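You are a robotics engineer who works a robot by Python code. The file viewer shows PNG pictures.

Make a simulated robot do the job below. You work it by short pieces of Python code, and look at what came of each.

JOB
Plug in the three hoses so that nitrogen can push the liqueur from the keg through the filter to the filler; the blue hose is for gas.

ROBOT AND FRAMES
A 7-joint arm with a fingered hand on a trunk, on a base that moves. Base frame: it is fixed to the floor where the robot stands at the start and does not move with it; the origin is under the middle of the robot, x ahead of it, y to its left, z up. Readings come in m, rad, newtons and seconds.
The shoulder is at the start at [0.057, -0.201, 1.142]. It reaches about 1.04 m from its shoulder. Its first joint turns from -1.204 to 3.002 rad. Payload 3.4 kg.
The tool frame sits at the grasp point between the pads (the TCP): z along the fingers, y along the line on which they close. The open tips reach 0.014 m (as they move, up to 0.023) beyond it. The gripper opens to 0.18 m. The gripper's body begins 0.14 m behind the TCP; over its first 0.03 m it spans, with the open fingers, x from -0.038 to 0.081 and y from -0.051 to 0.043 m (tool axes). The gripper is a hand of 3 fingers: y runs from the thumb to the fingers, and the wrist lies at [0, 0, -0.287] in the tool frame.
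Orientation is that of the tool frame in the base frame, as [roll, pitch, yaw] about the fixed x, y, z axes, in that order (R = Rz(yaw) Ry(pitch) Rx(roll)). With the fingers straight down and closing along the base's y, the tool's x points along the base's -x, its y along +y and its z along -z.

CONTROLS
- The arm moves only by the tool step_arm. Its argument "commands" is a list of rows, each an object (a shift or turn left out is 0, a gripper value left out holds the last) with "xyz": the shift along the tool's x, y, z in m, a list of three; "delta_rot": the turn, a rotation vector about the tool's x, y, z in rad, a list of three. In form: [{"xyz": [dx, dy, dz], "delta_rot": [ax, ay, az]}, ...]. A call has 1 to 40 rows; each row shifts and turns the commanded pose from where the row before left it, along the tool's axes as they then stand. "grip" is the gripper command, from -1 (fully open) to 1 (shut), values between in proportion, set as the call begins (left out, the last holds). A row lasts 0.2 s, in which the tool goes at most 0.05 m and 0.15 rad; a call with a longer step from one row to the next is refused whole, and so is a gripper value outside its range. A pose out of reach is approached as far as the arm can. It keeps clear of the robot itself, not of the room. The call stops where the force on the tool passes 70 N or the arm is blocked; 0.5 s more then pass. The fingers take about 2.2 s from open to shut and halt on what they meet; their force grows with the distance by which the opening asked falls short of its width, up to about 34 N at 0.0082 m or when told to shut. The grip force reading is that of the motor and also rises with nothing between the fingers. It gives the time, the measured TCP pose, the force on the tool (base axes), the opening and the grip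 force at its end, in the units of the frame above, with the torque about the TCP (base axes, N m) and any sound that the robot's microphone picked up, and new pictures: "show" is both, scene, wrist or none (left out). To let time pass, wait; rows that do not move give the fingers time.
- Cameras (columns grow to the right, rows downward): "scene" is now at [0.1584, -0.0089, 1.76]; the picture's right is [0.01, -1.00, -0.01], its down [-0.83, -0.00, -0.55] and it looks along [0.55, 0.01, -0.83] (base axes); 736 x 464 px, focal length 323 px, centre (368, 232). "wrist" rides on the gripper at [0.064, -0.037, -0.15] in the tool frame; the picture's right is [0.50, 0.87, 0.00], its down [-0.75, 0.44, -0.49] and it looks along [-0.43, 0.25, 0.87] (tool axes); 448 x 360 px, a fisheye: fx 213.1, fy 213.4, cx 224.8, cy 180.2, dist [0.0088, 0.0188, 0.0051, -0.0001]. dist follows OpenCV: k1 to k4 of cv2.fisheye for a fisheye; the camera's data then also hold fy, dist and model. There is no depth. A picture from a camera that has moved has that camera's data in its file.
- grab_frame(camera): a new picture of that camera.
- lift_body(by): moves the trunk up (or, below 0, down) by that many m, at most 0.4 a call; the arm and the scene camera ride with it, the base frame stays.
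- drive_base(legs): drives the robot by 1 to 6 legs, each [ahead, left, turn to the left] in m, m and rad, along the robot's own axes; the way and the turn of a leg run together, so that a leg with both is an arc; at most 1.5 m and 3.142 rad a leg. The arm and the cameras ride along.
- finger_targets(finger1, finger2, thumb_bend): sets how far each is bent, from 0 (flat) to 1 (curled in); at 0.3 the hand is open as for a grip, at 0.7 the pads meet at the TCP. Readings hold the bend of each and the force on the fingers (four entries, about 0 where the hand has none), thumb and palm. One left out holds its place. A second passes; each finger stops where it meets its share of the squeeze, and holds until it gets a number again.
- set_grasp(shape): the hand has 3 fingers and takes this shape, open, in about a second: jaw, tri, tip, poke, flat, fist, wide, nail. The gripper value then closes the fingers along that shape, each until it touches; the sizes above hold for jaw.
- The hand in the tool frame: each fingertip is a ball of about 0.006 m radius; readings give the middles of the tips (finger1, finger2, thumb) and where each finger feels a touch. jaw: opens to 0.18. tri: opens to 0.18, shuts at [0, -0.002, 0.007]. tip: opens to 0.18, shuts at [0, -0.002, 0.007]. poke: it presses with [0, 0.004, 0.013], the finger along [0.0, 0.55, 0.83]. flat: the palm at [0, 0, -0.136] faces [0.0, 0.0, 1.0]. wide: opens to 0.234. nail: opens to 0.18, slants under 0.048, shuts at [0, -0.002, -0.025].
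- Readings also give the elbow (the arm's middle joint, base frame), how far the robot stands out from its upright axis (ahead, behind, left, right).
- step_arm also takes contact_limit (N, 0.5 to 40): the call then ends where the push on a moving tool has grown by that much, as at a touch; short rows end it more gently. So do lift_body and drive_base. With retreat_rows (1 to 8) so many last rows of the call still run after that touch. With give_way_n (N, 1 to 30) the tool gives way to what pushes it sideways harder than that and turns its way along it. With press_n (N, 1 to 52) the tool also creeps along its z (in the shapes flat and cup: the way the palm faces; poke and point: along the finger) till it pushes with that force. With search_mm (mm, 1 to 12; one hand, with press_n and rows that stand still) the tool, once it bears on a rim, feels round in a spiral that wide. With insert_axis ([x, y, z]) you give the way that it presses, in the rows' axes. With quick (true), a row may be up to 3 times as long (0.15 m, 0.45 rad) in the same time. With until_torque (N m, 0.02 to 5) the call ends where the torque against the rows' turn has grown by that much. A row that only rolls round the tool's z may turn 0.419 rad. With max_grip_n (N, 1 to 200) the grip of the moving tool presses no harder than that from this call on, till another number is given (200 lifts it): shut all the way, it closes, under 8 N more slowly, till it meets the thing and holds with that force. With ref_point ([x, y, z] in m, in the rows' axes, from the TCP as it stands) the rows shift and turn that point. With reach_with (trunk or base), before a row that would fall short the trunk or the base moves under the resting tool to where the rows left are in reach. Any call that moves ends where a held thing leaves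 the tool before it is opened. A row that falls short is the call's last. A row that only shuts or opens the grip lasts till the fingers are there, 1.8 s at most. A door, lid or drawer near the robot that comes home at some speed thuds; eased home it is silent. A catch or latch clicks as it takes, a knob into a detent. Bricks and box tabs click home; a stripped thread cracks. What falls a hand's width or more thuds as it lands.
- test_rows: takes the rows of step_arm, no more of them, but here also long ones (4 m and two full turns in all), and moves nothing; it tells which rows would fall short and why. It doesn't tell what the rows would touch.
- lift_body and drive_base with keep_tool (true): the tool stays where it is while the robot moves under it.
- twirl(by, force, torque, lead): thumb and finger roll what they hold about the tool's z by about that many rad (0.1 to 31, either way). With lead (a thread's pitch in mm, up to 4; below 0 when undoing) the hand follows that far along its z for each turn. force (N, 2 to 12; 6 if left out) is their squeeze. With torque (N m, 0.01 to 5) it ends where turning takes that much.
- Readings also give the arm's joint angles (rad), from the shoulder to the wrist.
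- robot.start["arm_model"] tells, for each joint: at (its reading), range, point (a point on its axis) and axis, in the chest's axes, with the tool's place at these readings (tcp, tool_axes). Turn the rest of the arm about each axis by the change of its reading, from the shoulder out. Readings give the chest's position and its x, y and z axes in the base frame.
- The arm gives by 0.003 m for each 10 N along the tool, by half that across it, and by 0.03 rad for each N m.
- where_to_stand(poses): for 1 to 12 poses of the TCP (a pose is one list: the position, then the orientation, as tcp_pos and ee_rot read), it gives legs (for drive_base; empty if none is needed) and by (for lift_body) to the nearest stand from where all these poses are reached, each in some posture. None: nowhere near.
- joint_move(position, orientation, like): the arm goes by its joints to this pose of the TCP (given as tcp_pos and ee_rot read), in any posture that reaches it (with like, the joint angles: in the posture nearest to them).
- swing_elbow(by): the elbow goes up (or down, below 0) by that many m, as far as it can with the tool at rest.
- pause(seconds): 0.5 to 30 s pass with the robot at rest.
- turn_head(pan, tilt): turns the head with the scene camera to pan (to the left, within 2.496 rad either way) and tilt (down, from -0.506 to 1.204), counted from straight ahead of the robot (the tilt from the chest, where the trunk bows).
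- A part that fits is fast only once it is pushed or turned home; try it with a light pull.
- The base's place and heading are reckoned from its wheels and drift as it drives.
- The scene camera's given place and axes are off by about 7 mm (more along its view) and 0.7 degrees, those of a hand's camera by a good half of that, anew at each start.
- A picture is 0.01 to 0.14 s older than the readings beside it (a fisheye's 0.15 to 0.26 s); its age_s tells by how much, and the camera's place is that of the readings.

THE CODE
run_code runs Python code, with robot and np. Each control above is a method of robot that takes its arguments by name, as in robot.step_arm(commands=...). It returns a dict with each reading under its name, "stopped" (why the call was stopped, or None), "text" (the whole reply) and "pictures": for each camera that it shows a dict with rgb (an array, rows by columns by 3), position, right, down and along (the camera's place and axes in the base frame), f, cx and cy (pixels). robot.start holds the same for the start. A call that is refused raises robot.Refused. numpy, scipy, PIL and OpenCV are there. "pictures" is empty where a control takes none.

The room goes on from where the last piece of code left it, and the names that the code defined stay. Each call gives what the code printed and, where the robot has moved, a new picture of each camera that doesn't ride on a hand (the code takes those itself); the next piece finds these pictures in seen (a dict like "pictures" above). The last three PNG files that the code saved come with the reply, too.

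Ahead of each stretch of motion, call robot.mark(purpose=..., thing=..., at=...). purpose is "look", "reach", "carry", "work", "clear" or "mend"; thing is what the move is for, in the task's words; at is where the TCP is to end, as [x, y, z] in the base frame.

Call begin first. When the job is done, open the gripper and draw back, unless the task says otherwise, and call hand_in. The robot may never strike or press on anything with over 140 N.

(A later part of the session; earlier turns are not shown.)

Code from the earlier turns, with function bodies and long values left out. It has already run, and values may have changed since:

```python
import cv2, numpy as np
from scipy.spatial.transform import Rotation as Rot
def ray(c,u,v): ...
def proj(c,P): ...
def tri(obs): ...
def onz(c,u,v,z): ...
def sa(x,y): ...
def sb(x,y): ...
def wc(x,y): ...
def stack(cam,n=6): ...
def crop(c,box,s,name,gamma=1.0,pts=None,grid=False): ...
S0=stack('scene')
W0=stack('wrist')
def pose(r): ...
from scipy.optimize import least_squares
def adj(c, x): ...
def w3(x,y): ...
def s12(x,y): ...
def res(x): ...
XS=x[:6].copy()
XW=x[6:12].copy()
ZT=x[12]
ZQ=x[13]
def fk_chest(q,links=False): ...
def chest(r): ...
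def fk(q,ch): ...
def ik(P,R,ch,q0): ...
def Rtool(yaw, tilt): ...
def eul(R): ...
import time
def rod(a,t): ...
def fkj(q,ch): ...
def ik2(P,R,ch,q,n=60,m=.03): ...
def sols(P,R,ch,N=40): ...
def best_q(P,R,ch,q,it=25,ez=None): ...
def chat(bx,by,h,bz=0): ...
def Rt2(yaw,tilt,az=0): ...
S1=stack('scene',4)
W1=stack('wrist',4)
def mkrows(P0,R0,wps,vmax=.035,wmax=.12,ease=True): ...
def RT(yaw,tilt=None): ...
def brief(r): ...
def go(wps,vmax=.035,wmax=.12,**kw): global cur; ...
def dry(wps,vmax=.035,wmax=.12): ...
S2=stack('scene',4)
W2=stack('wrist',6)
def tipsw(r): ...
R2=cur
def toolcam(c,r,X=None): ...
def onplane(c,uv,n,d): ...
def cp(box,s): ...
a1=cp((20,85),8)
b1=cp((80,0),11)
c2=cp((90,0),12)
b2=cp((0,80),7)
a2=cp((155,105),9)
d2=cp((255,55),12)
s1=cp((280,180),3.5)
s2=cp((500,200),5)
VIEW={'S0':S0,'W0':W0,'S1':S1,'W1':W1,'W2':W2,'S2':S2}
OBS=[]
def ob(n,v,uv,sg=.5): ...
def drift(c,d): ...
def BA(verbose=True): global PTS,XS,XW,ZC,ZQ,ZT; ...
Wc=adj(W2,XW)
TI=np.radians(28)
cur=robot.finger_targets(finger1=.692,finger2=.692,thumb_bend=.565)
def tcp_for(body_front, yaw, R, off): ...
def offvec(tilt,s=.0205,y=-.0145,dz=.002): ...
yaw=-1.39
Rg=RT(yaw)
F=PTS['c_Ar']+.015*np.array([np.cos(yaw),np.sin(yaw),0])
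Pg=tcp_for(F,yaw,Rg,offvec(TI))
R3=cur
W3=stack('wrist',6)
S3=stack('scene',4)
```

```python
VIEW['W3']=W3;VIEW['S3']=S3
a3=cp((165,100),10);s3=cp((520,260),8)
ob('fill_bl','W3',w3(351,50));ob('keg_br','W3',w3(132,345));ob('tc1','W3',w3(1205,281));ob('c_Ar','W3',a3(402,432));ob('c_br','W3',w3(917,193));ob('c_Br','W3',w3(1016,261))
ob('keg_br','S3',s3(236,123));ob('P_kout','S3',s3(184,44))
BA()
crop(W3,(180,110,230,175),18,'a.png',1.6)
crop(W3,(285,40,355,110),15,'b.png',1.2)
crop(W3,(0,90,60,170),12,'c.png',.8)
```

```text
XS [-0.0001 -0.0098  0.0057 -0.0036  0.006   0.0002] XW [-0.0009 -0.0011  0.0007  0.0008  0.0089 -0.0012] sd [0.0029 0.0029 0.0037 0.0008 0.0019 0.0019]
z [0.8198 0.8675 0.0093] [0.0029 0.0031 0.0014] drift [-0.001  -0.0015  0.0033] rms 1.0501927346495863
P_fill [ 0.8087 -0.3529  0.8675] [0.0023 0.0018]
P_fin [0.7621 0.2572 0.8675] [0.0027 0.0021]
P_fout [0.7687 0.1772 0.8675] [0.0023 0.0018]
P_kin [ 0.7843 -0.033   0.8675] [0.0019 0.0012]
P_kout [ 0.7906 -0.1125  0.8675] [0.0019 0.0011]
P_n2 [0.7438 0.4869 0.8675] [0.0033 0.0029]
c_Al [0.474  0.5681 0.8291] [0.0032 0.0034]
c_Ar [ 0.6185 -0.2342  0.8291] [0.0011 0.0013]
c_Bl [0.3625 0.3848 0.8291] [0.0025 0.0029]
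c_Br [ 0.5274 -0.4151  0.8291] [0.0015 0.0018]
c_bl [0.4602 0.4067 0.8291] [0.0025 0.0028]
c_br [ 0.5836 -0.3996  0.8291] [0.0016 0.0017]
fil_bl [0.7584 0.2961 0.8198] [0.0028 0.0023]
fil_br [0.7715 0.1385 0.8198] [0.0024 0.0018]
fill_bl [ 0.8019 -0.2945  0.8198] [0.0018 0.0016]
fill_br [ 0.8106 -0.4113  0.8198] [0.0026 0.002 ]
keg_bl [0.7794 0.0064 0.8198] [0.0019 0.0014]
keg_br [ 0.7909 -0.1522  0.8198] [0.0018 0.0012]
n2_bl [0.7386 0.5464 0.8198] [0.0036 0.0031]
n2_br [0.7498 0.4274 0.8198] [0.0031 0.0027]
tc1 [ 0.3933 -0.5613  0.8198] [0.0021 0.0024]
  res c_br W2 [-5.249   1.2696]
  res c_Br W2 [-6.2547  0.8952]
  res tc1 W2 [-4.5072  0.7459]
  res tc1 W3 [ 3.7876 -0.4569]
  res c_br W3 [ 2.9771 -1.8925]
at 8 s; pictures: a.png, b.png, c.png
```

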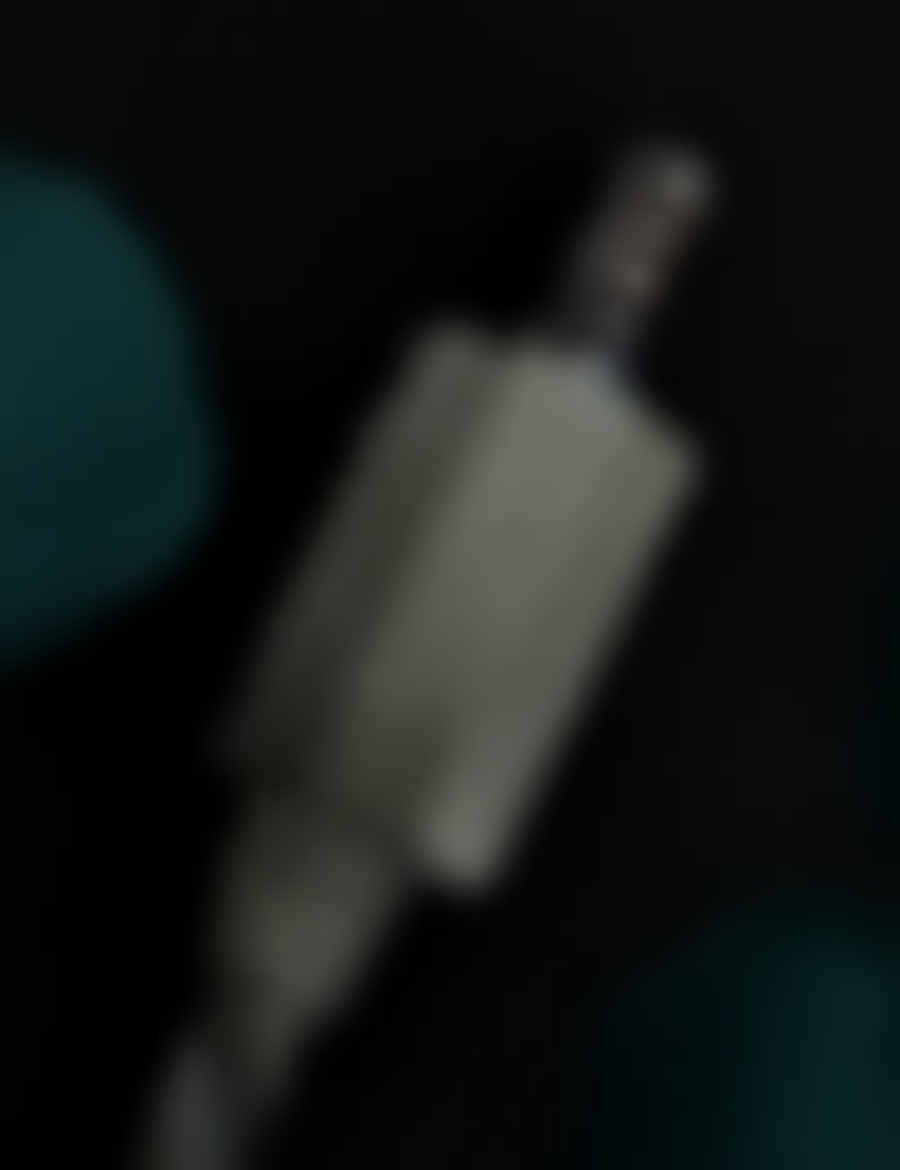

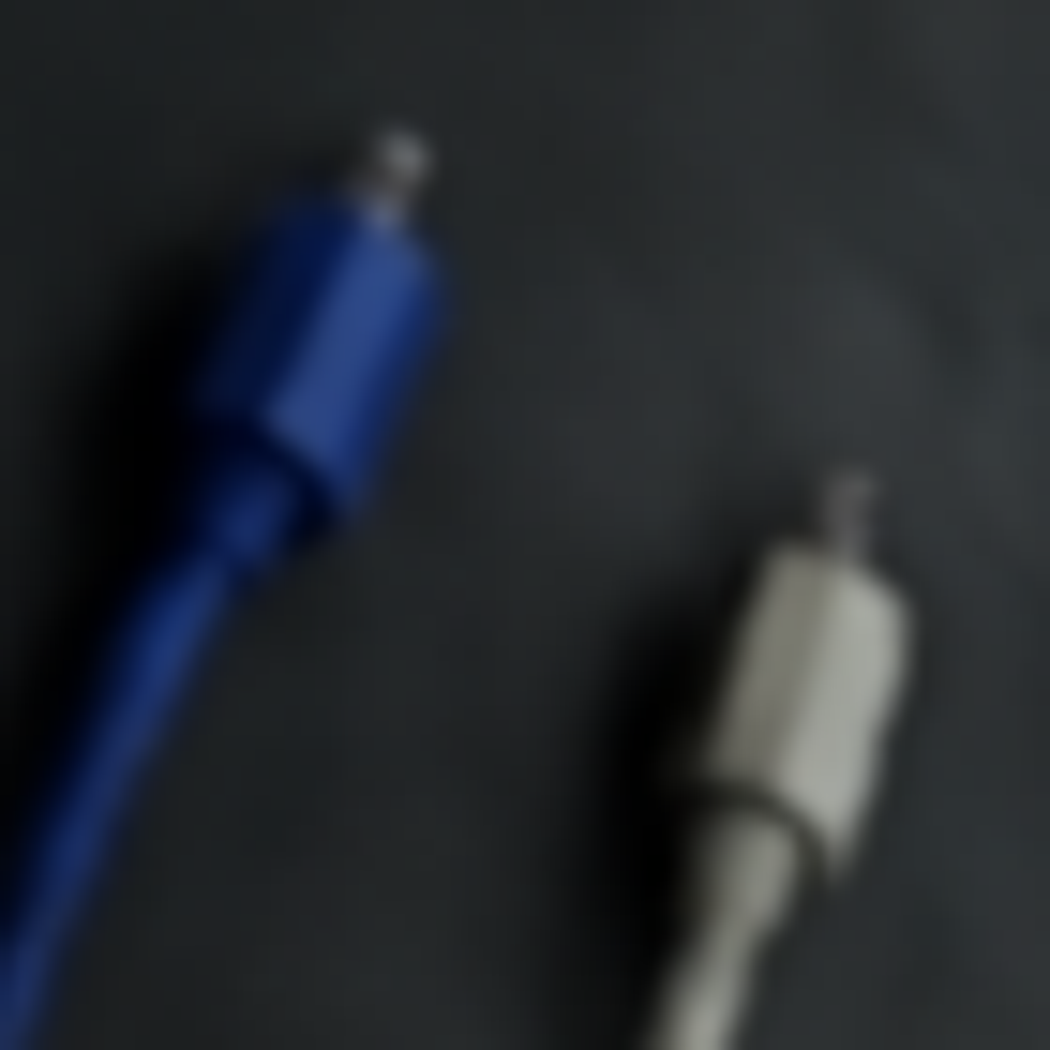

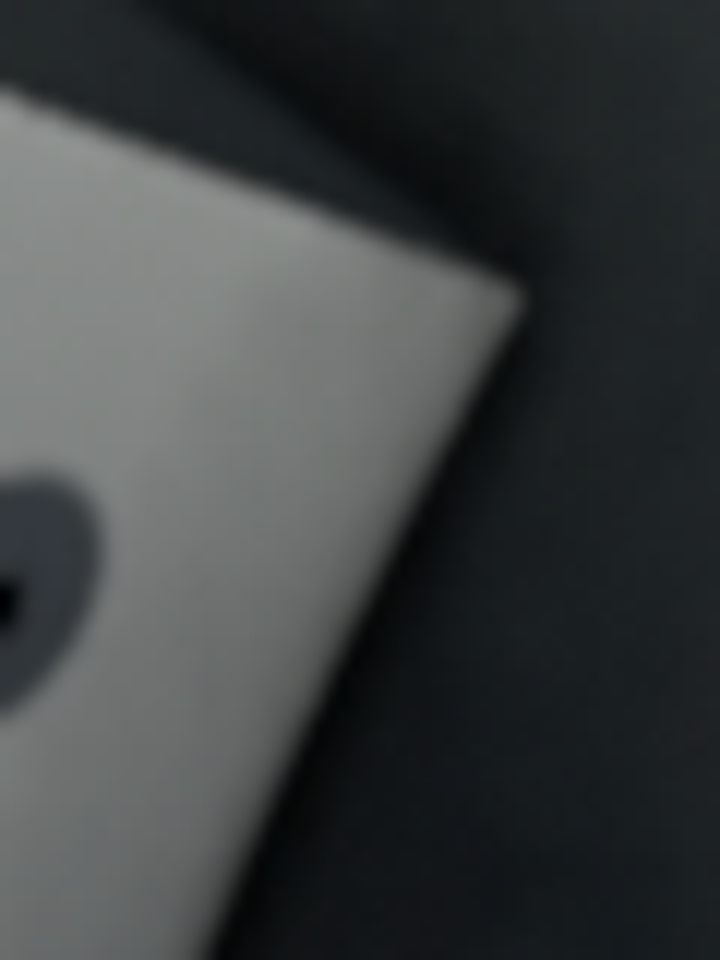

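```python
for c,rr in((W0,robot.start),(W2,R2),(W3,R3)):
    t=toolcam(c,rr,np.zeros(6));print(t['position'],t['right'],t['along'])
FO={0:dict(a=.0958,z=.0074,kt=(228,438),k1=(1110,438),k2=(673,895),d1=(1041,321),d2=(674,787)),
    1:dict(a=.0288,z=.0076,kt=(309,455),k1=(1019,455),k2=(673,850),d1=(869,392),d2=(675,684)),
    2:dict(a=.0100,z=.0085,k1=(946,475),k2=(675,815),d1=(803,422),d2=(675,631))}
NOM=toolcam(W0,robot.start,np.zeros(6))
e1=np.array([.866,.5,0]);e2=np.array([-.866,.5,0]);et=np.array([0,-1.,0]);n1=np.array([.5,-.866,0]);nt=np.array([1.,0,0]);ez=np.array([0,0,1.])
def fres(XWv,y):
    c=adj(NOM,XWv);hk,hd,L2,L3=y[:4];r=[]
    for i,f in FO.items():
        kr,kz,dr,dz=y[4+4*i:8+4*i]
        if 'kt' in f:r+=list((proj(c,et*kr+ez*kz+nt*hk)-w3(*f['kt']))/1.5)
        r+=list((proj(c,e1*kr+ez*kz+n1*hk)-w3(*f['k1']))/1.5)+list((proj(c,e2*kr+ez*kz)-w3(*f['k2']))/1.)
        r+=list((proj(c,e1*dr+ez*dz+n1*hd)-w3(*f['d1']))/1.)+list((proj(c,e2*dr+ez*dz)-w3(*f['d2']))/1.)
        r+=[(np.hypot(kr-dr,kz-dz)-L2)/.0005,(np.hypot(f['a']-dr,f['z']-dz)-L3)/.0005]
    return np.array(r+[(hk-.007)/.002,(hd-.006)/.002])
y0=np.array([.007,.006,.045,.03,.09,-.07,.095,-.02,.068,-.065,.047,-.02,.055,-.06,.03,-.02])
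s=least_squares(lambda v:np.r_[fres(v[:6],v[6:]),v[:3]/.005,v[3:6]/.003],np.r_[np.zeros(6),y0],x_scale=.01)
print(s.x[:6],s.x[6:10]);print(s.x[10:].reshape(3,4));print(s.fun.round(1))
```

```text
[ 0.0622 -0.0352 -0.1496] [ 0.5001  0.8659 -0.0008] [-0.4254  0.2465  0.8708]
[ 0.0644 -0.0382 -0.1509] [ 0.5015  0.8651 -0.001 ] [-0.4267  0.2484  0.8696]
[ 0.0633 -0.0374 -0.1506] [0.4985 0.8669 0.0014] [-0.4284  0.2449  0.8697]
[-0.0099 -0.0033  0.0025  0.0007  0.0058  0.0011] [0.0027 0.0041 0.0471 0.0391]
[[ 0.0754 -0.0759  0.0899 -0.0311]
 [ 0.0634 -0.0699  0.0508 -0.0246]
 [ 0.0516 -0.0663  0.0349 -0.0221]]
[ 1.  -0.  -0.3 -0.8 -0.1  1.5 -0.8  0.1 -0.1  1.5 -0.1 -0.4  1.7  0.2
  1.1 -0.4 -0.2  0.9  0.3 -0.  -0.7 -0.4 -0.3 -0.2  0.8  0.4 -0.9 -1.2
 -0.4 -0.2 -0.8 -0.2  0.4  0.7 -2.1 -1.  -2.  -0.7  0.5  0.2  1.9  0.4]
at 8 s; pictures: none, as the robot has not moved
```

```python
for i in range(2):print(robot.grab_frame(camera='wrist')['pictures']['wrist']['position'])
NOM=dict(W0);NOM['position']=np.array([.0641,-.037,-.15]);NOM['right']=np.array([.5,.866,0]);al=np.array([-.4267,.2464,.8702]);NOM['along']=al;NOM['down']=np.cross(al,NOM['right'])
def tool_from_cam(c):
    Rc=np.array([c['right'],c['down'],c['along']]).T;Rn=np.array([NOM['right'],NOM['down'],NOM['along']]).T
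    U,_,Vt=np.linalg.svd(Rc@Rn.T);R=U@Vt;return c['position']-R@NOM['position'],R
print(tool_from_cam(W3)[0],R3['tcp_pos'])
YF0=s.x[6:].copy()
def BA(verbose=True):
    global XS,XW,ZT,ZQ,PTS,ZC,VN
    names=sorted({o[0] for o in OBS});vs=[k for k in VIEW if k[0]=='W'];N=18+2*len(names);NF=len(YF0)
    def zof(n,x): return x[13] if n[:2]=='P_' else x[12]+x[14] if n[:2]=='c_' else x[12]
    def res(x):
        cams={k:adj(c,x[:6] if k[0]=='S' else x[6:12]+x[N+NF+6*vs.index(k):N+NF+6*vs.index(k)+6]) for k,c in VIEW.items()}
        for k in('S0','W0'):cams[k]=drift(cams[k],x[15:18])
        r=[]
        for n,v,uv,sg in OBS:
            i=names.index(n);r+=list((proj(cams[v],np.r_[x[18+2*i:20+2*i],zof(n,x)])-uv)/sg)
        r+=list(x[:3]/.008)+list(x[3:6]/.005)+list(x[6:9]/.005)+list(x[9:12]/.003)+[(x[14]-.008)/.0007]+list(x[15:18]/[.005,.005,.01])
        r+=list(x[N+NF:]/np.tile([.002]*3+[.0007]*3,len(vs)))+list(.7*fres(x[6:12],x[N:N+NF]))
        return np.array(r)
    x0=np.r_[XS,XW,ZT,ZQ,.008,0,0,0]
    for n in names:
        o=[o for o in OBS if o[0]==n][0];x0=np.r_[x0,PTS[n][:2] if n in PTS else onz(VIEW[o[1]],*o[2],.83)[:2]]
    x0=np.r_[x0,YF0,np.zeros(6*len(vs))]
    s=least_squares(res,x0,loss='soft_l1',x_scale=.01,max_nfev=25);x=s.x
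    C=np.linalg.inv(s.jac.T@s.jac);sd=np.sqrt(np.diag(C))
    XS,XW,ZT,ZQ,ZC=x[:6],x[6:12],x[12],x[13],x[14]
    VN={k:x[N+NF+6*i:N+NF+6*i+6] for i,k in enumerate(vs)}
    PTS={n:np.r_[x[18+2*i:20+2*i],zof(n,x)] for i,n in enumerate(names)}
    if verbose:
        print('XS',XS,'XW',XW,'sd',sd[6:12]);print('z',x[12:15],sd[12:15],'drift',x[15:18],'rms',np.sqrt(np.mean(s.fun**2)))
        for i,n in enumerate(names):
            if n[:2] in('P_','c_'):print(n,PTS[n],sd[18+2*i:20+2*i])
        for i,o in enumerate(OBS):
            if np.abs(s.fun[2*i:2*i+2]).max()>2.2:print('  res',o[0],o[1],s.fun[2*i:2*i+2])
        print(VN,x[N:N+NF])
t=time.time();BA();print(time.time()-t)
```

```text
[ 0.6366 -0.2068  1.0409]
[ 0.6366 -0.2068  1.0409]
[ 0.603  -0.227   0.8783] [0.6026, -0.2283, 0.8782]
XS [-0.0004 -0.0093  0.0068 -0.0024  0.0057  0.0016] XW [-0.001  -0.0031  0.0016  0.0013  0.0087 -0.0001] sd [0.0028 0.0028 0.0033 0.0006 0.0019 0.002 ]
z [0.821  0.8676 0.0085] [0.0039 0.004  0.0008] drift [-0.0007 -0.0011  0.0036] rms 0.6923621339216791
P_fill [ 0.8083 -0.3535  0.8676] [0.0023 0.0026]
P_fin [0.7623 0.2556 0.8676] [0.0026 0.0024]
P_fout [0.769  0.1758 0.8676] [0.0023 0.002 ]
P_kin [ 0.7843 -0.034   0.8676] [0.002  0.0015]
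P_kout [ 0.7899 -0.1134  0.8676] [0.0019 0.0015]
P_n2 [0.7446 0.485  0.8676] [0.0031 0.0034]
c_Al [0.475  0.5663 0.8295] [0.003  0.0039]
c_Ar [ 0.6186 -0.2345  0.8295] [0.0011 0.0018]
c_Bl [0.3635 0.3835 0.8295] [0.0024 0.0031]
c_Br [ 0.5269 -0.4153  0.8295] [0.0015 0.0025]
c_bl [0.4612 0.4051 0.8295] [0.0023 0.0031]
c_br [ 0.5832 -0.3996  0.8295] [0.0015 0.0025]
{'W0': array([ 0.0001,  0.0004, -0.0002,  0.0002, -0.    ,  0.0001]), 'W1': array([ 0.0002, -0.0005,  0.0005, -0.0001,  0.    , -0.0001]), 'W2': array([-0.0001, -0.0033, -0.0007, -0.0004, -0.0005,  0.0017]), 'W3': array([ 0.0003,  0.0027,  0.0005,  0.0003,  0.0004, -0.0035])} [ 0.0023  0.0043  0.0481  0.039   0.077  -0.0768  0.0918 -0.0311  0.0646
 -0.0701  0.0519 -0.0238  0.0528 -0.0664  0.0356 -0.0213]
4.673389196395874
at 8 s; pictures: none, as the robot has not moved
```

```python
q3=cp((180,110),18);Wc=adj(W3,XW+VN['W3'])
def plugfit(c,fl,fr,rr,rl,tip,z):
    A=[onz(c,*u,z) for u in(fl,fr,rr,rl,tip)]
    f=.5*(A[0]+A[1]);b=.5*(A[2]+A[3]);d=f-b;d2=A[4]-b
    print('front',f,'rear',b,'len',np.linalg.norm(d).round(4),'w',np.linalg.norm(A[0]-A[1]).round(4),np.linalg.norm(A[2]-A[3]).round(4),'yaw',np.arctan2(d[1],d[0]).round(3),np.arctan2(d2[1],d2[0]).round(3),'nipple',np.linalg.norm(A[4]-f).round(4))
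    return f,b,.5*(np.arctan2(d[1],d[0])+np.arctan2(d2[1],d2[0]))
f,b,yaw=plugfit(Wc,q3(430,315),q3(705,465),q3(485,905),q3(210,765),q3(675,140),ZT+.008)
f2,b2_,_=plugfit(adj(W3,XW),q3(430,315),q3(705,465),q3(485,905),q3(210,765),q3(675,140),ZT+.008)
def RG(yaw,tilt,roll=0):
    # roll about the plug's axis; positive lowers the thumb (which is on the plug's left)
    return Rot.from_rotvec(-roll*np.array([np.cos(yaw),np.sin(yaw),0])).as_matrix()@RT(yaw,tilt)
TI=np.radians(26);RO=np.radians(4)
Rg=RG(yaw,TI,RO)
for t in [[.0075,.0048,.0085],[-.0075,.0048,.0085],[0,-.024,.0078]]:print(Rg@np.array(t))
```

```text
front [ 0.6209 -0.2485  0.829 ] rear [ 0.6154 -0.2205  0.829 ] len 0.0286 w 0.0181 0.0176 yaw -1.378 -1.354 nipple 0.0162
front [ 0.6211 -0.2477  0.829 ] rear [ 0.6157 -0.2201  0.829 ] len 0.0281 w 0.0178 0.0173 yaw -1.377 -1.354 nipple 0.0159
[-0.0029 -0.0113 -0.004 ]
[-0.006   0.0018 -0.0106]
[ 0.0237  0.0014 -0.0087]
at 8 s; pictures: none, as the robot has not moved
```

```python
MT=np.array([0,.0048,.0085])
def grasp_pose(front,yaw,zmid,clear=.0025,s=.0215):
    R=RG(yaw,TI,RO);fw=np.array([np.cos(yaw),np.sin(yaw),0]);lf=np.array([-fw[1],fw[0],0])
    M=np.array([front[0],front[1],zmid])-s*fw-(.0085+.0065+clear)*lf
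    return M-R@MT,R
def rows_to(P0,R0,pts):
    rows=[];Pc,Rc=P0,R0
    for Pn,Rn in pts:
        rows.append({'xyz':[float(a) for a in Rc.T@(Pn-Pc)],'delta_rot':[float(a) for a in Rot.from_matrix(Rc.T@Rn).as_rotvec()]});Pc,Rc=Pn,Rn
    return rows
fA=.5*(f+f2);yawA=-1.366
Pg,Rg=grasp_pose(fA,yawA,ZT+.0103);print(Pg)
P0,R0=tool_from_cam(W3);P0=.5*(P0+pose(cur)[0])
rows=mkrows(P0,R0,[(Pg+[0,0,.022],Rg),(Pg+[0,0,.010],Rg)],vmax=.008,wmax=.04,ease=False)
cur=robot.step_arm(commands=rows);brief(cur)
W4=stack('wrist',4);R4=cur
crop(W4,(165,100,285,210),10,'a.png',0.9,[proj(adj(W4,XW),t) for t in tipsw(cur)])
```

```text
[ 0.6039 -0.2259  0.8386]
stopped None
t 9.6
tcp_pos [0.6019, -0.2259, 0.8477]
ee_rot [3.065, -0.45, -1.328]
force [0.5, 0.5, -0.1]
torque [0.01, 0.0, 0.0]
finger_gap 0.0279
gripper_force 0.1
bend [0.69, 0.69, 0.56]
finger forces [0.1, 0.1, 0.1, 0.0, 0.1, 0.0]
fingertips [[0.0085, 0.0059, 0.0088], [-0.0083, 0.0052, 0.0084], [0.0001, -0.037, 0.0078]]
joint angles [-0.23, 1.983, 0.009, 1.822, -1.669, 1.382, 0.473]
elbow [0.3387, -0.2901, 1.2762]
joints allow a turn about the tool's z of [2.443, -3.316]
at 10 s; pictures: scene, a.png
```

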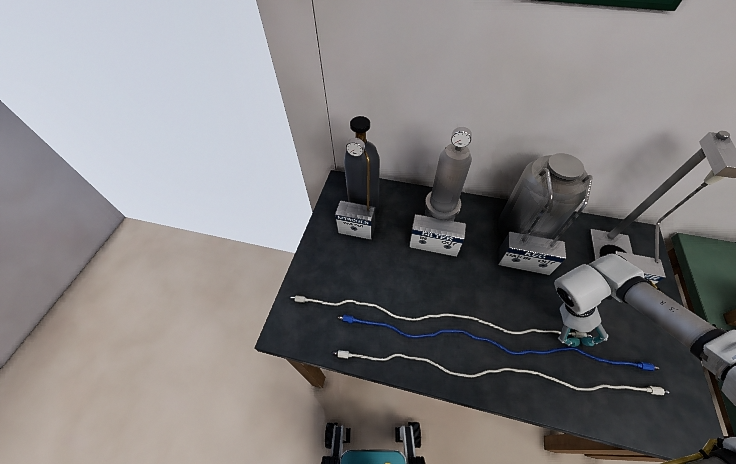

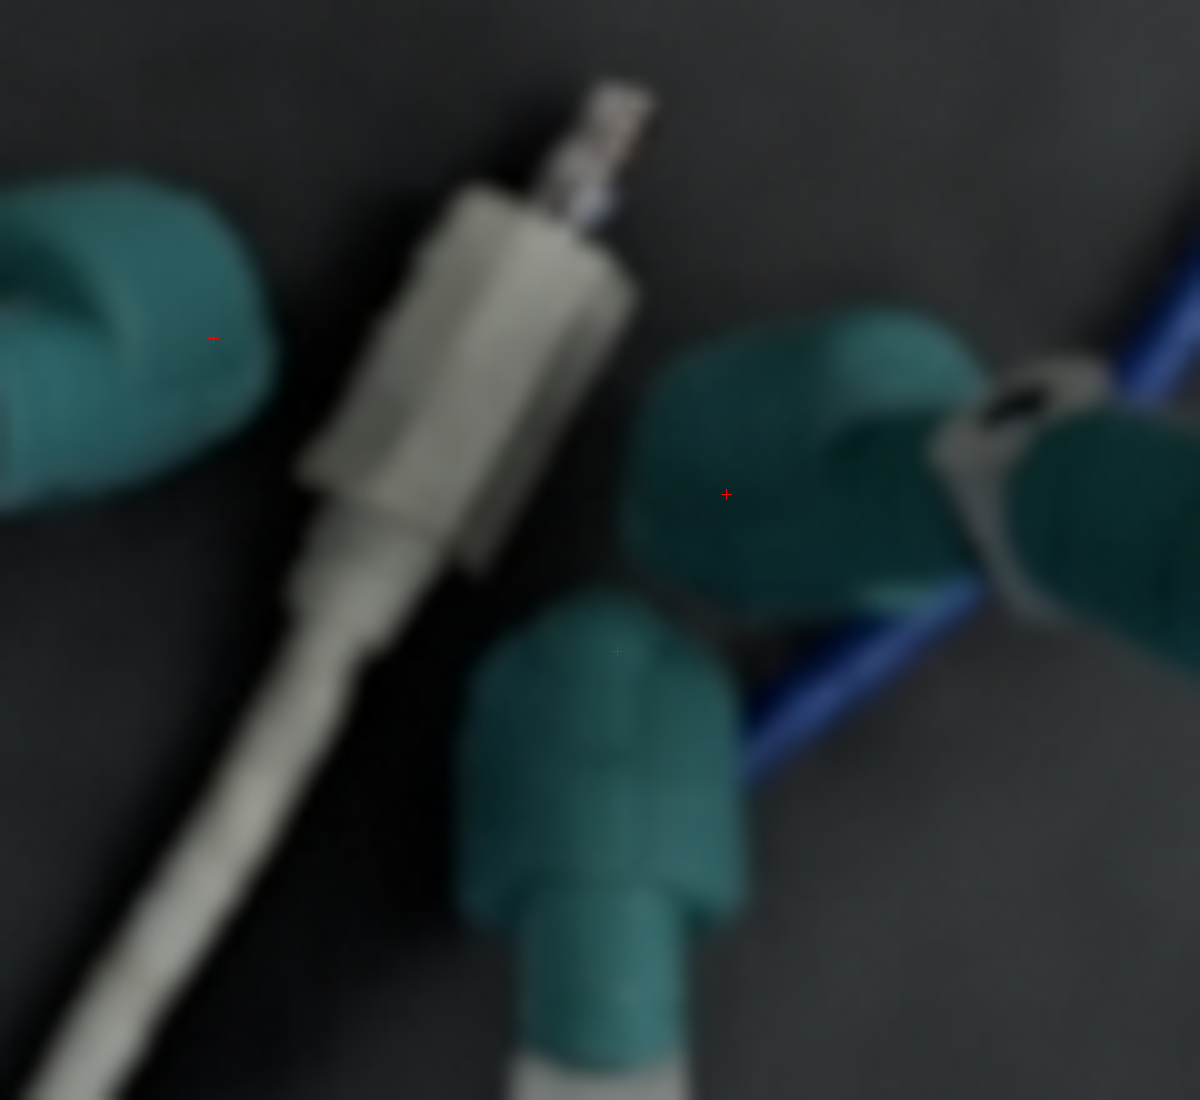

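```python
f4,b4,y4=plugfit(adj(W4,XW),a3(470,178),a3(640,290),a3(475,580),a3(293,470),a3(625,85),ZT+.008)
print(tool_from_cam(W4)[0])
Pg,Rg=grasp_pose(f4,-1.366,ZT+.0103,clear=.0015);print(Pg)
P0,R0=tool_from_cam(W4)
pts=[(P0+(Pg+[0,0,.004]-P0)*k/3,R0) for k in (1,2,3)]+[(Pg+[0,0,.004-.0012*k],R0) for k in range(1,10)]
cur=robot.step_arm(commands=rows_to(P0,R0,pts),contact_limit=2.5);brief(cur)
W5=stack('wrist',4);R5=cur;print(tool_from_cam(W5)[0],np.array(tipsw(cur)))
crop(W5,(165,100,285,210),10,'a.png',0.9,[proj(adj(W5,XW),t) for t in tipsw(cur)])
```

```text
front [ 0.621  -0.2491  0.829 ] rear [ 0.6163 -0.2198  0.829 ] len 0.0297 w 0.0181 0.0186 yaw -1.414 -1.378 nipple 0.0151
[ 0.604  -0.2255  0.8487]
[ 0.6049 -0.2267  0.8386]
stopped stopped in row 9: the force on the tool changed by as much as was asked; the commanded pose now lies on the row's line, as far along as the tool got
t 12.0
tcp_pos [0.6038, -0.227, 0.8372]
ee_rot [3.065, -0.45, -1.328]
force [0.7, 0.4, 0.7]
torque [0.03, -0.01, 0.02]
finger_gap 0.0303
gripper_force 0.3
bend [0.69, 0.69, 0.55]
finger forces [0.1, 0.0, 0.1, 0.0, 0.6, 0.1]
fingertips [[0.0085, 0.0059, 0.0088], [-0.0064, 0.0046, 0.0073], [0.0006, -0.0397, 0.0068]]
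joint angles [-0.265, 1.979, 0.019, 1.815, -1.681, 1.363, 0.483]
elbow [0.3434, -0.2896, 1.2736]
touch [None, None, [-0.0045, -0.0422, 0.0142]]
joints allow a turn about the tool's z of [2.443, -3.491]
stopped in row 9 the force on the tool changed by as much as was asked; the commanded pose now lies on the row's line, as far along as the tool got
[ 0.6041 -0.227   0.8374] [[ 0.6001 -0.2395  0.8334]
 [ 0.5981 -0.2256  0.8282]
 [ 0.6429 -0.2223  0.8286]]
at 12 s; pictures: scene, a.png
```

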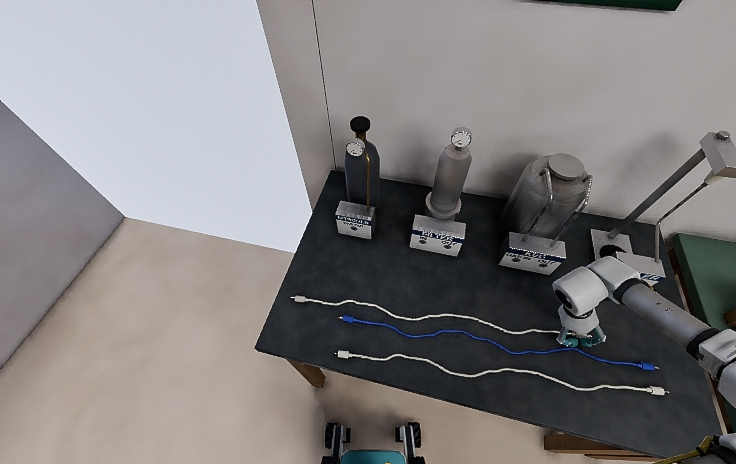

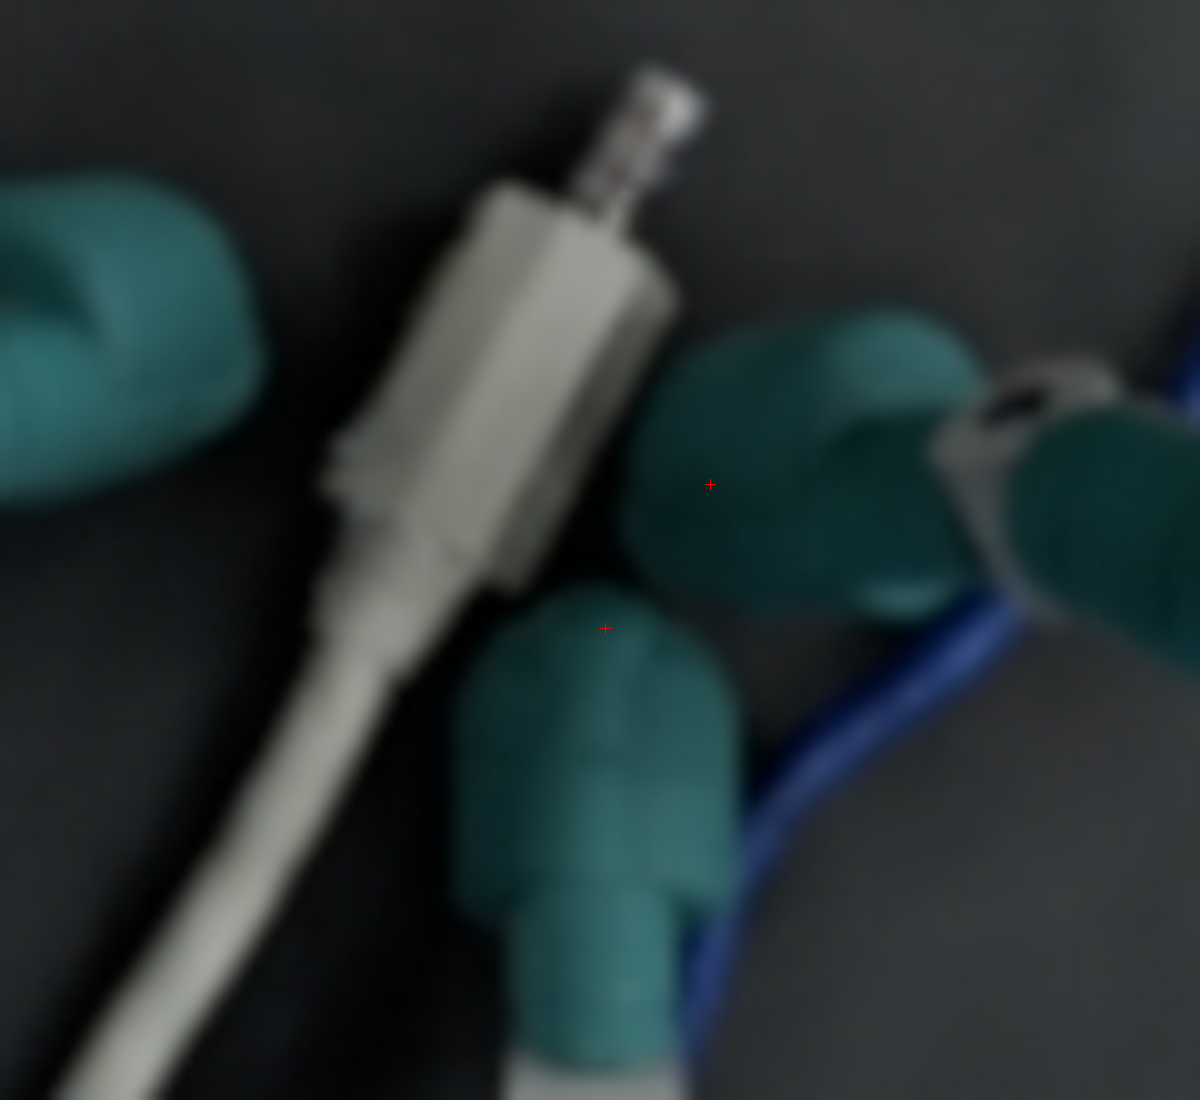

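```python
P,R=pose(cur);print(P+R@np.array(cur['touch'][2]))
cur=robot.finger_targets(thumb_bend=.70);brief(cur)
W6=stack('wrist',4);R6=cur;print(tool_from_cam(W6)[0],np.array(tipsw(cur)))
crop(W6,(165,100,285,210),10,'a.png',0.9,[proj(adj(W6,XW),t) for t in tipsw(cur)])
```

```text
[ 0.6444 -0.2206  0.8196]
stopped None
t 13.4
tcp_pos [0.6061, -0.2257, 0.8417]
ee_rot [3.077, -0.453, -1.333]
force [3.1, -0.9, 7.0]
torque [-0.04, -0.22, -0.01]
finger_gap 0.012
gripper_force 5.8
bend [0.69, 0.69, 0.69]
finger forces [1.2, 0.9, 0.0, 0.0, 9.0, 0.0]
fingertips [[0.0067, 0.0037, 0.0069], [-0.008, 0.0028, 0.0055], [0.0005, -0.0211, 0.013]]
joint angles [-0.258, 1.979, 0.019, 1.817, -1.684, 1.363, 0.485]
elbow [0.3439, -0.2878, 1.2719]
mean force [1.88, 0.76, 5.39]
touch [[0.0079, -0.0003, 0.0125], [-0.0052, -0.0001, 0.0079], [-0.0023, -0.022, 0.019]]
[ 0.6069 -0.2251  0.8412] [[ 0.6042 -0.2354  0.8387]
 [ 0.6019 -0.2217  0.8334]
 [ 0.6273 -0.2275  0.829 ]]
at 13 s; pictures: scene, a.png
```

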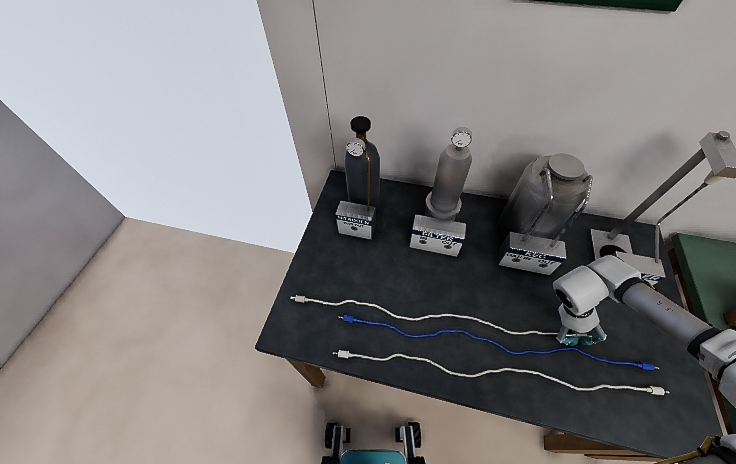

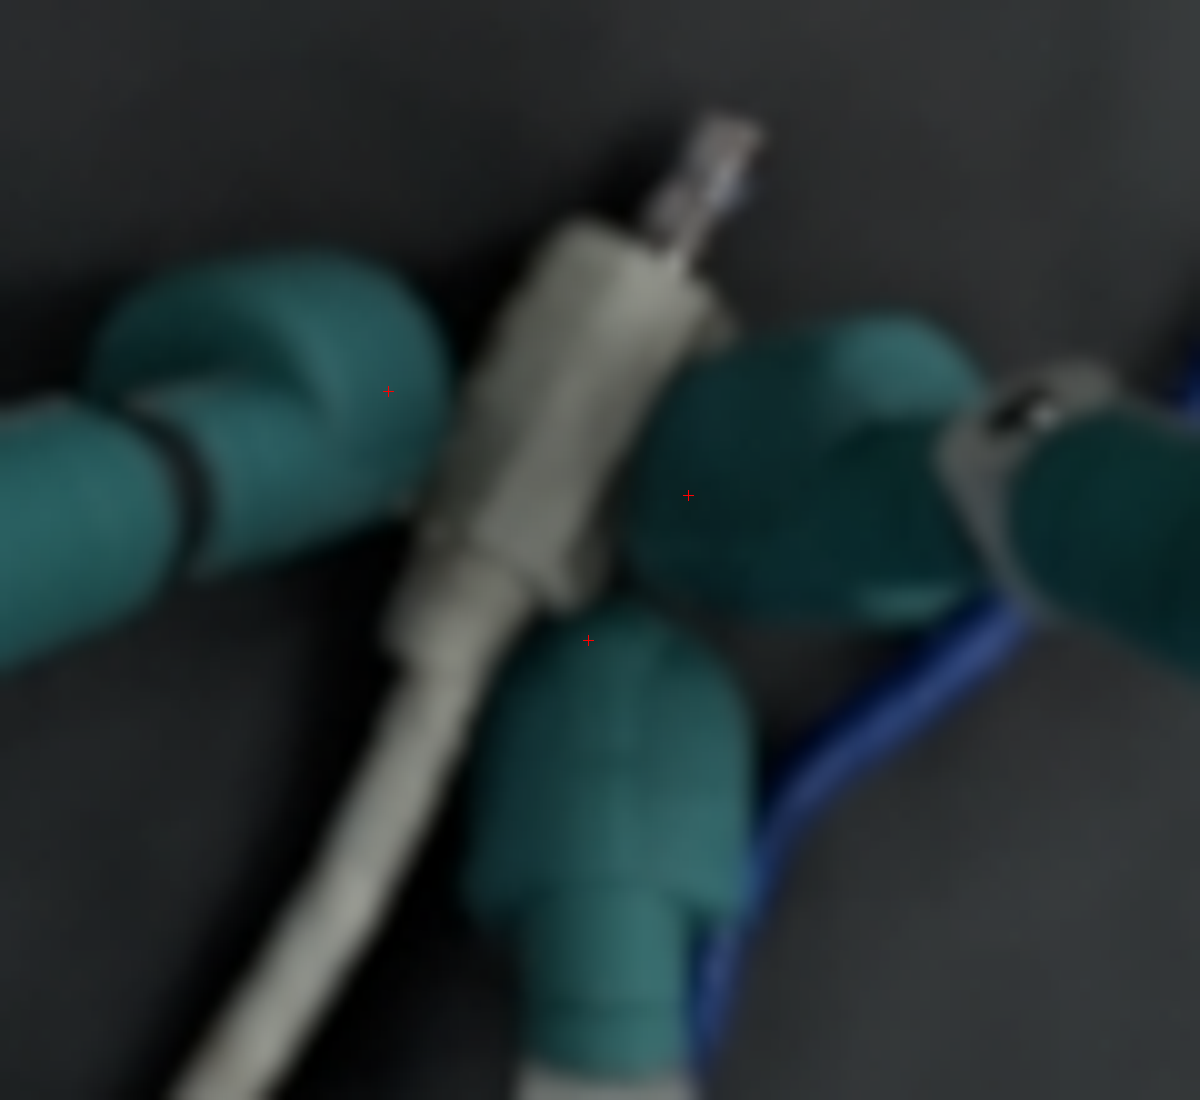

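```python
print(cur['text'])
crop(W6,(0,0,448,360),3,'b.png',0.7)
crop(W5,(0,0,448,360),3,'c.png',0.7)
```

```text
t: 13.4
tcp_pos: [0.6061, -0.2257, 0.8417]
ee_rot: [3.077, -0.453, -1.333]
force: [3.1, -0.9, 7.0]
mean force: [1.88, 0.76, 5.39]
torque: [-0.04, -0.22, -0.01]
finger_gap: 0.012
gripper_force: 5.8
shape: fingers
bend: [0.69, 0.69, 0.69]
finger forces: [1.2, 0.9, 0.0, 0.0, 9.0, 0.0]
fingertips: [[0.0067, 0.0037, 0.0069], [-0.008, 0.0028, 0.0055], [0.0005, -0.0211, 0.013]]
touch: [[0.0079, -0.0003, 0.0125], [-0.0052, -0.0001, 0.0079], [-0.0023, -0.022, 0.019]]
joint angles: [-0.258, 1.979, 0.019, 1.817, -1.684, 1.363, 0.485]
elbow: [0.3439, -0.2878, 1.2719]
trunk travel left (down, up): [-0.25, 0.293]
robot x, y, heading: [0.0369, 0.1918, 0.309]
stands out: [0.519, 0.268, 0.263, 0.637]
chest position: [0.0768, 0.2023, 1.144]
chest axes: [[0.9447, 0.3029, -0.1261], [-0.3047, 0.9524, 0.005], [0.1216, 0.0337, 0.992]]
head pan, tilt: [0.007, 0.981]
at 13 s; pictures: b.png, c.png
```

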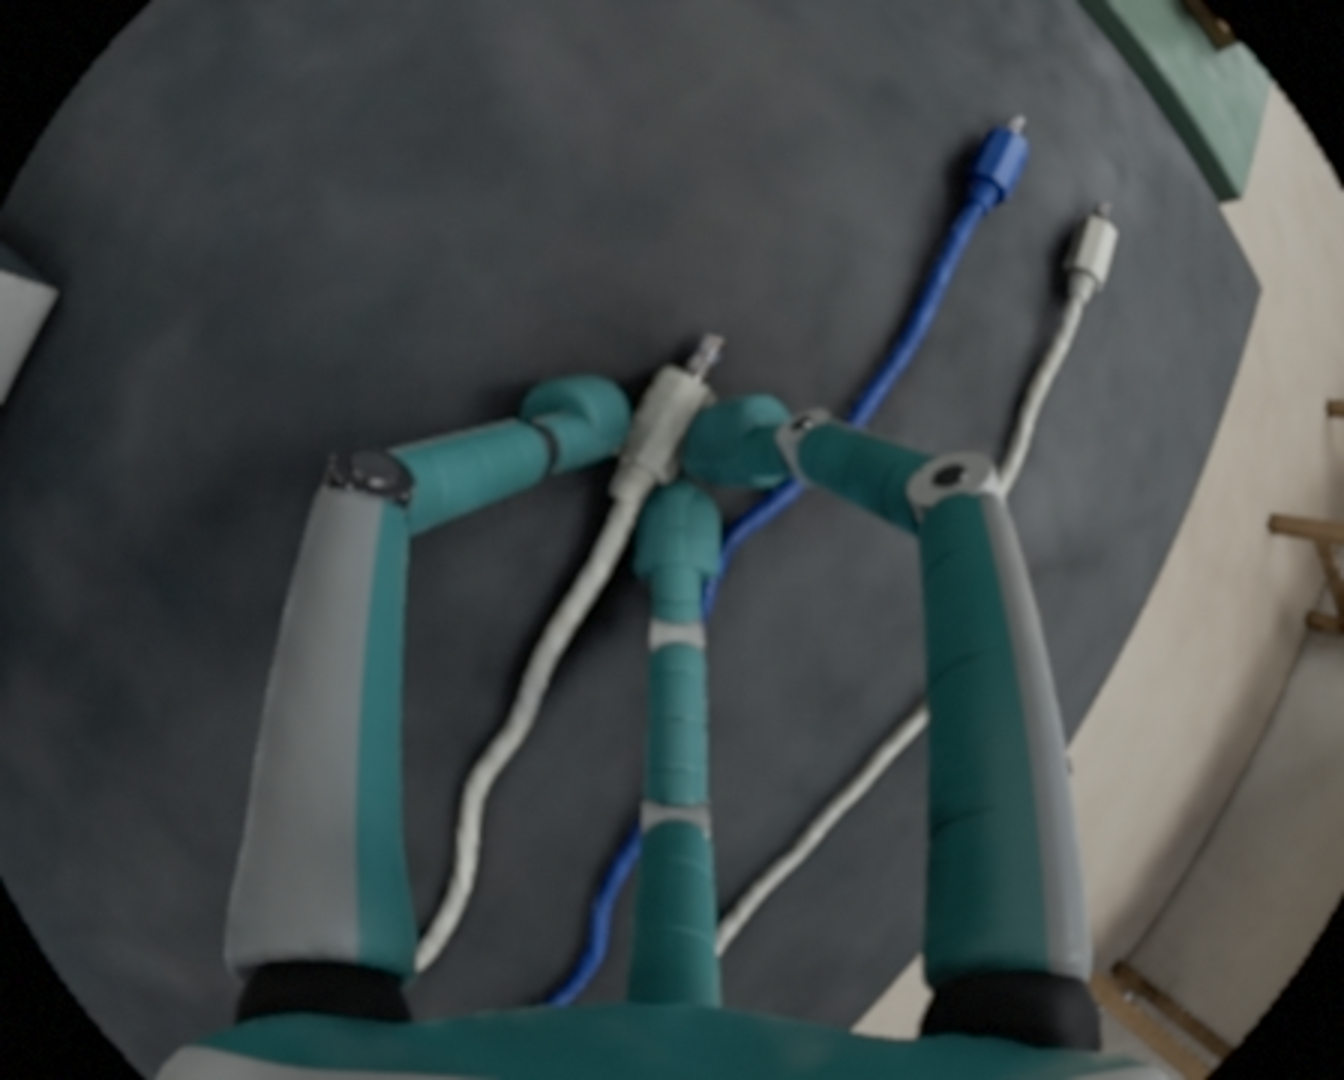

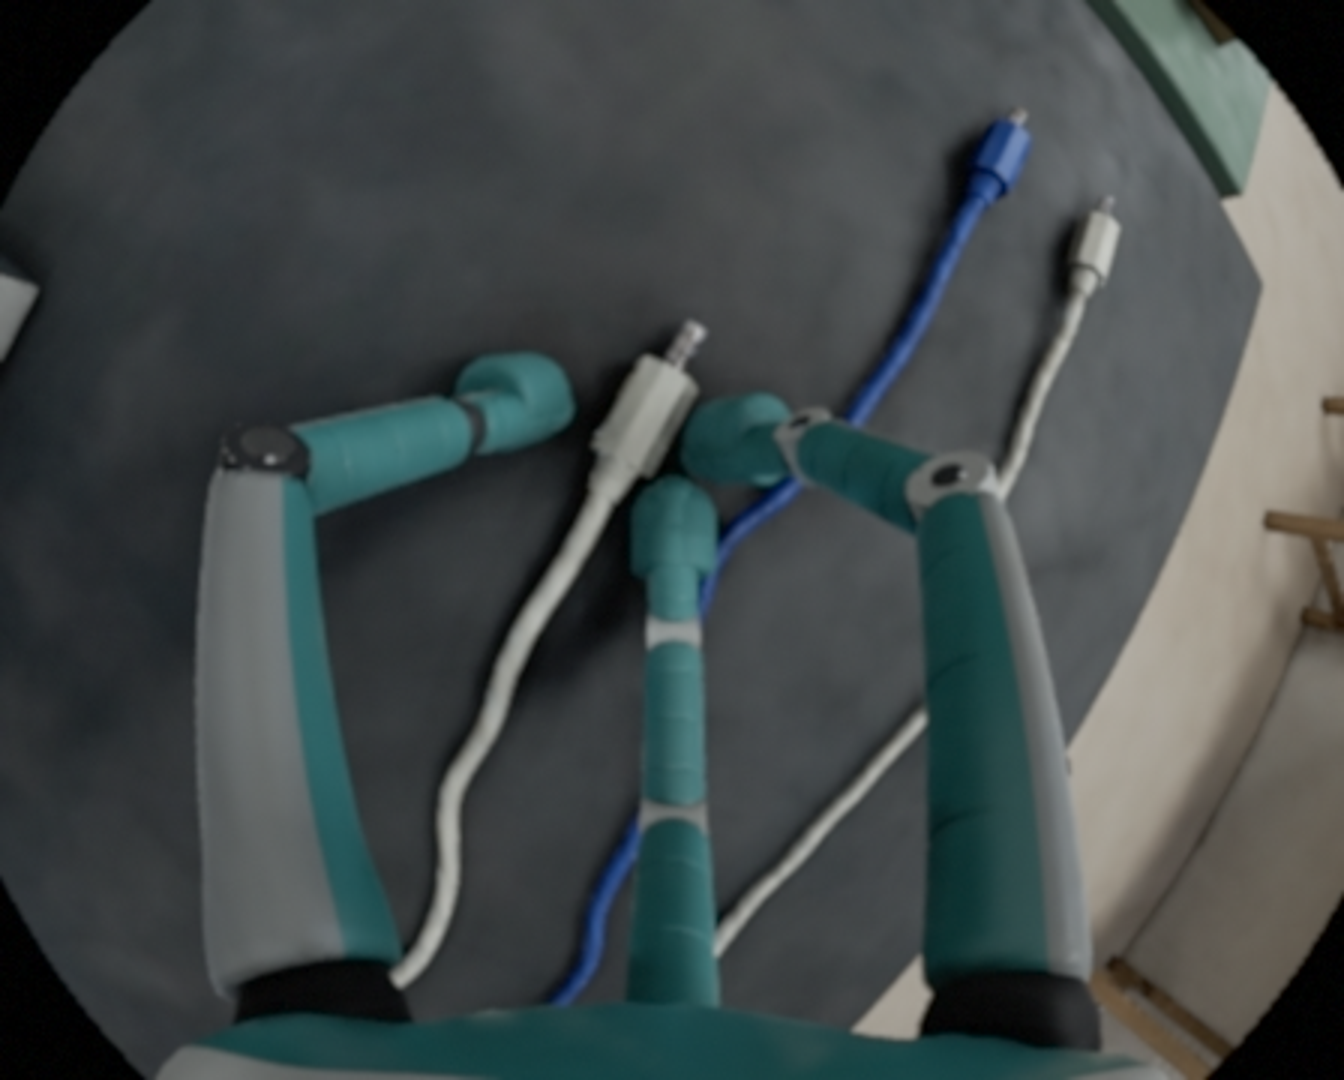

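```python
robot.mark(purpose='mend',thing='grip on the white hose plug',at=[.604,-.227,.838])
cur=robot.finger_targets(thumb_bend=.585);brief(cur)
W7=stack('wrist',3);print(tool_from_cam(W7)[0],np.array(tipsw(cur)))
crop(W7,(165,100,285,210),10,'a.png',0.9,[proj(adj(W7,XW),t) for t in tipsw(cur)])
```

```text
stopped None
t 14.8
tcp_pos [0.6044, -0.2245, 0.8417]
ee_rot [3.083, -0.455, -1.333]
force [-0.4, 0.8, 8.2]
torque [0.1, -0.5, 0.05]
finger_gap 0.052
gripper_force 4.3
bend [0.69, 0.69, 0.37]
finger forces [0.0, 0.1, 0.0, 0.1, 8.0, 0.0]
fingertips [[0.0072, 0.0049, 0.0066], [-0.0078, 0.0055, 0.0076], [0.0003, -0.0615, 0.0113]]
joint angles [-0.25, 1.977, 0.014, 1.824, -1.688, 1.361, 0.489]
elbow [0.3435, -0.2892, 1.2697]
mean force [-0.59, -0.09, 5.64]
touch [None, None, [-0.0041, -0.066, 0.0184]]
[ 0.6064 -0.2242  0.8415] [[ 0.6014 -0.2347  0.8392]
 [ 0.5977 -0.2222  0.8317]
 [ 0.665  -0.2168  0.8285]]
at 15 s; pictures: scene, a.png
```

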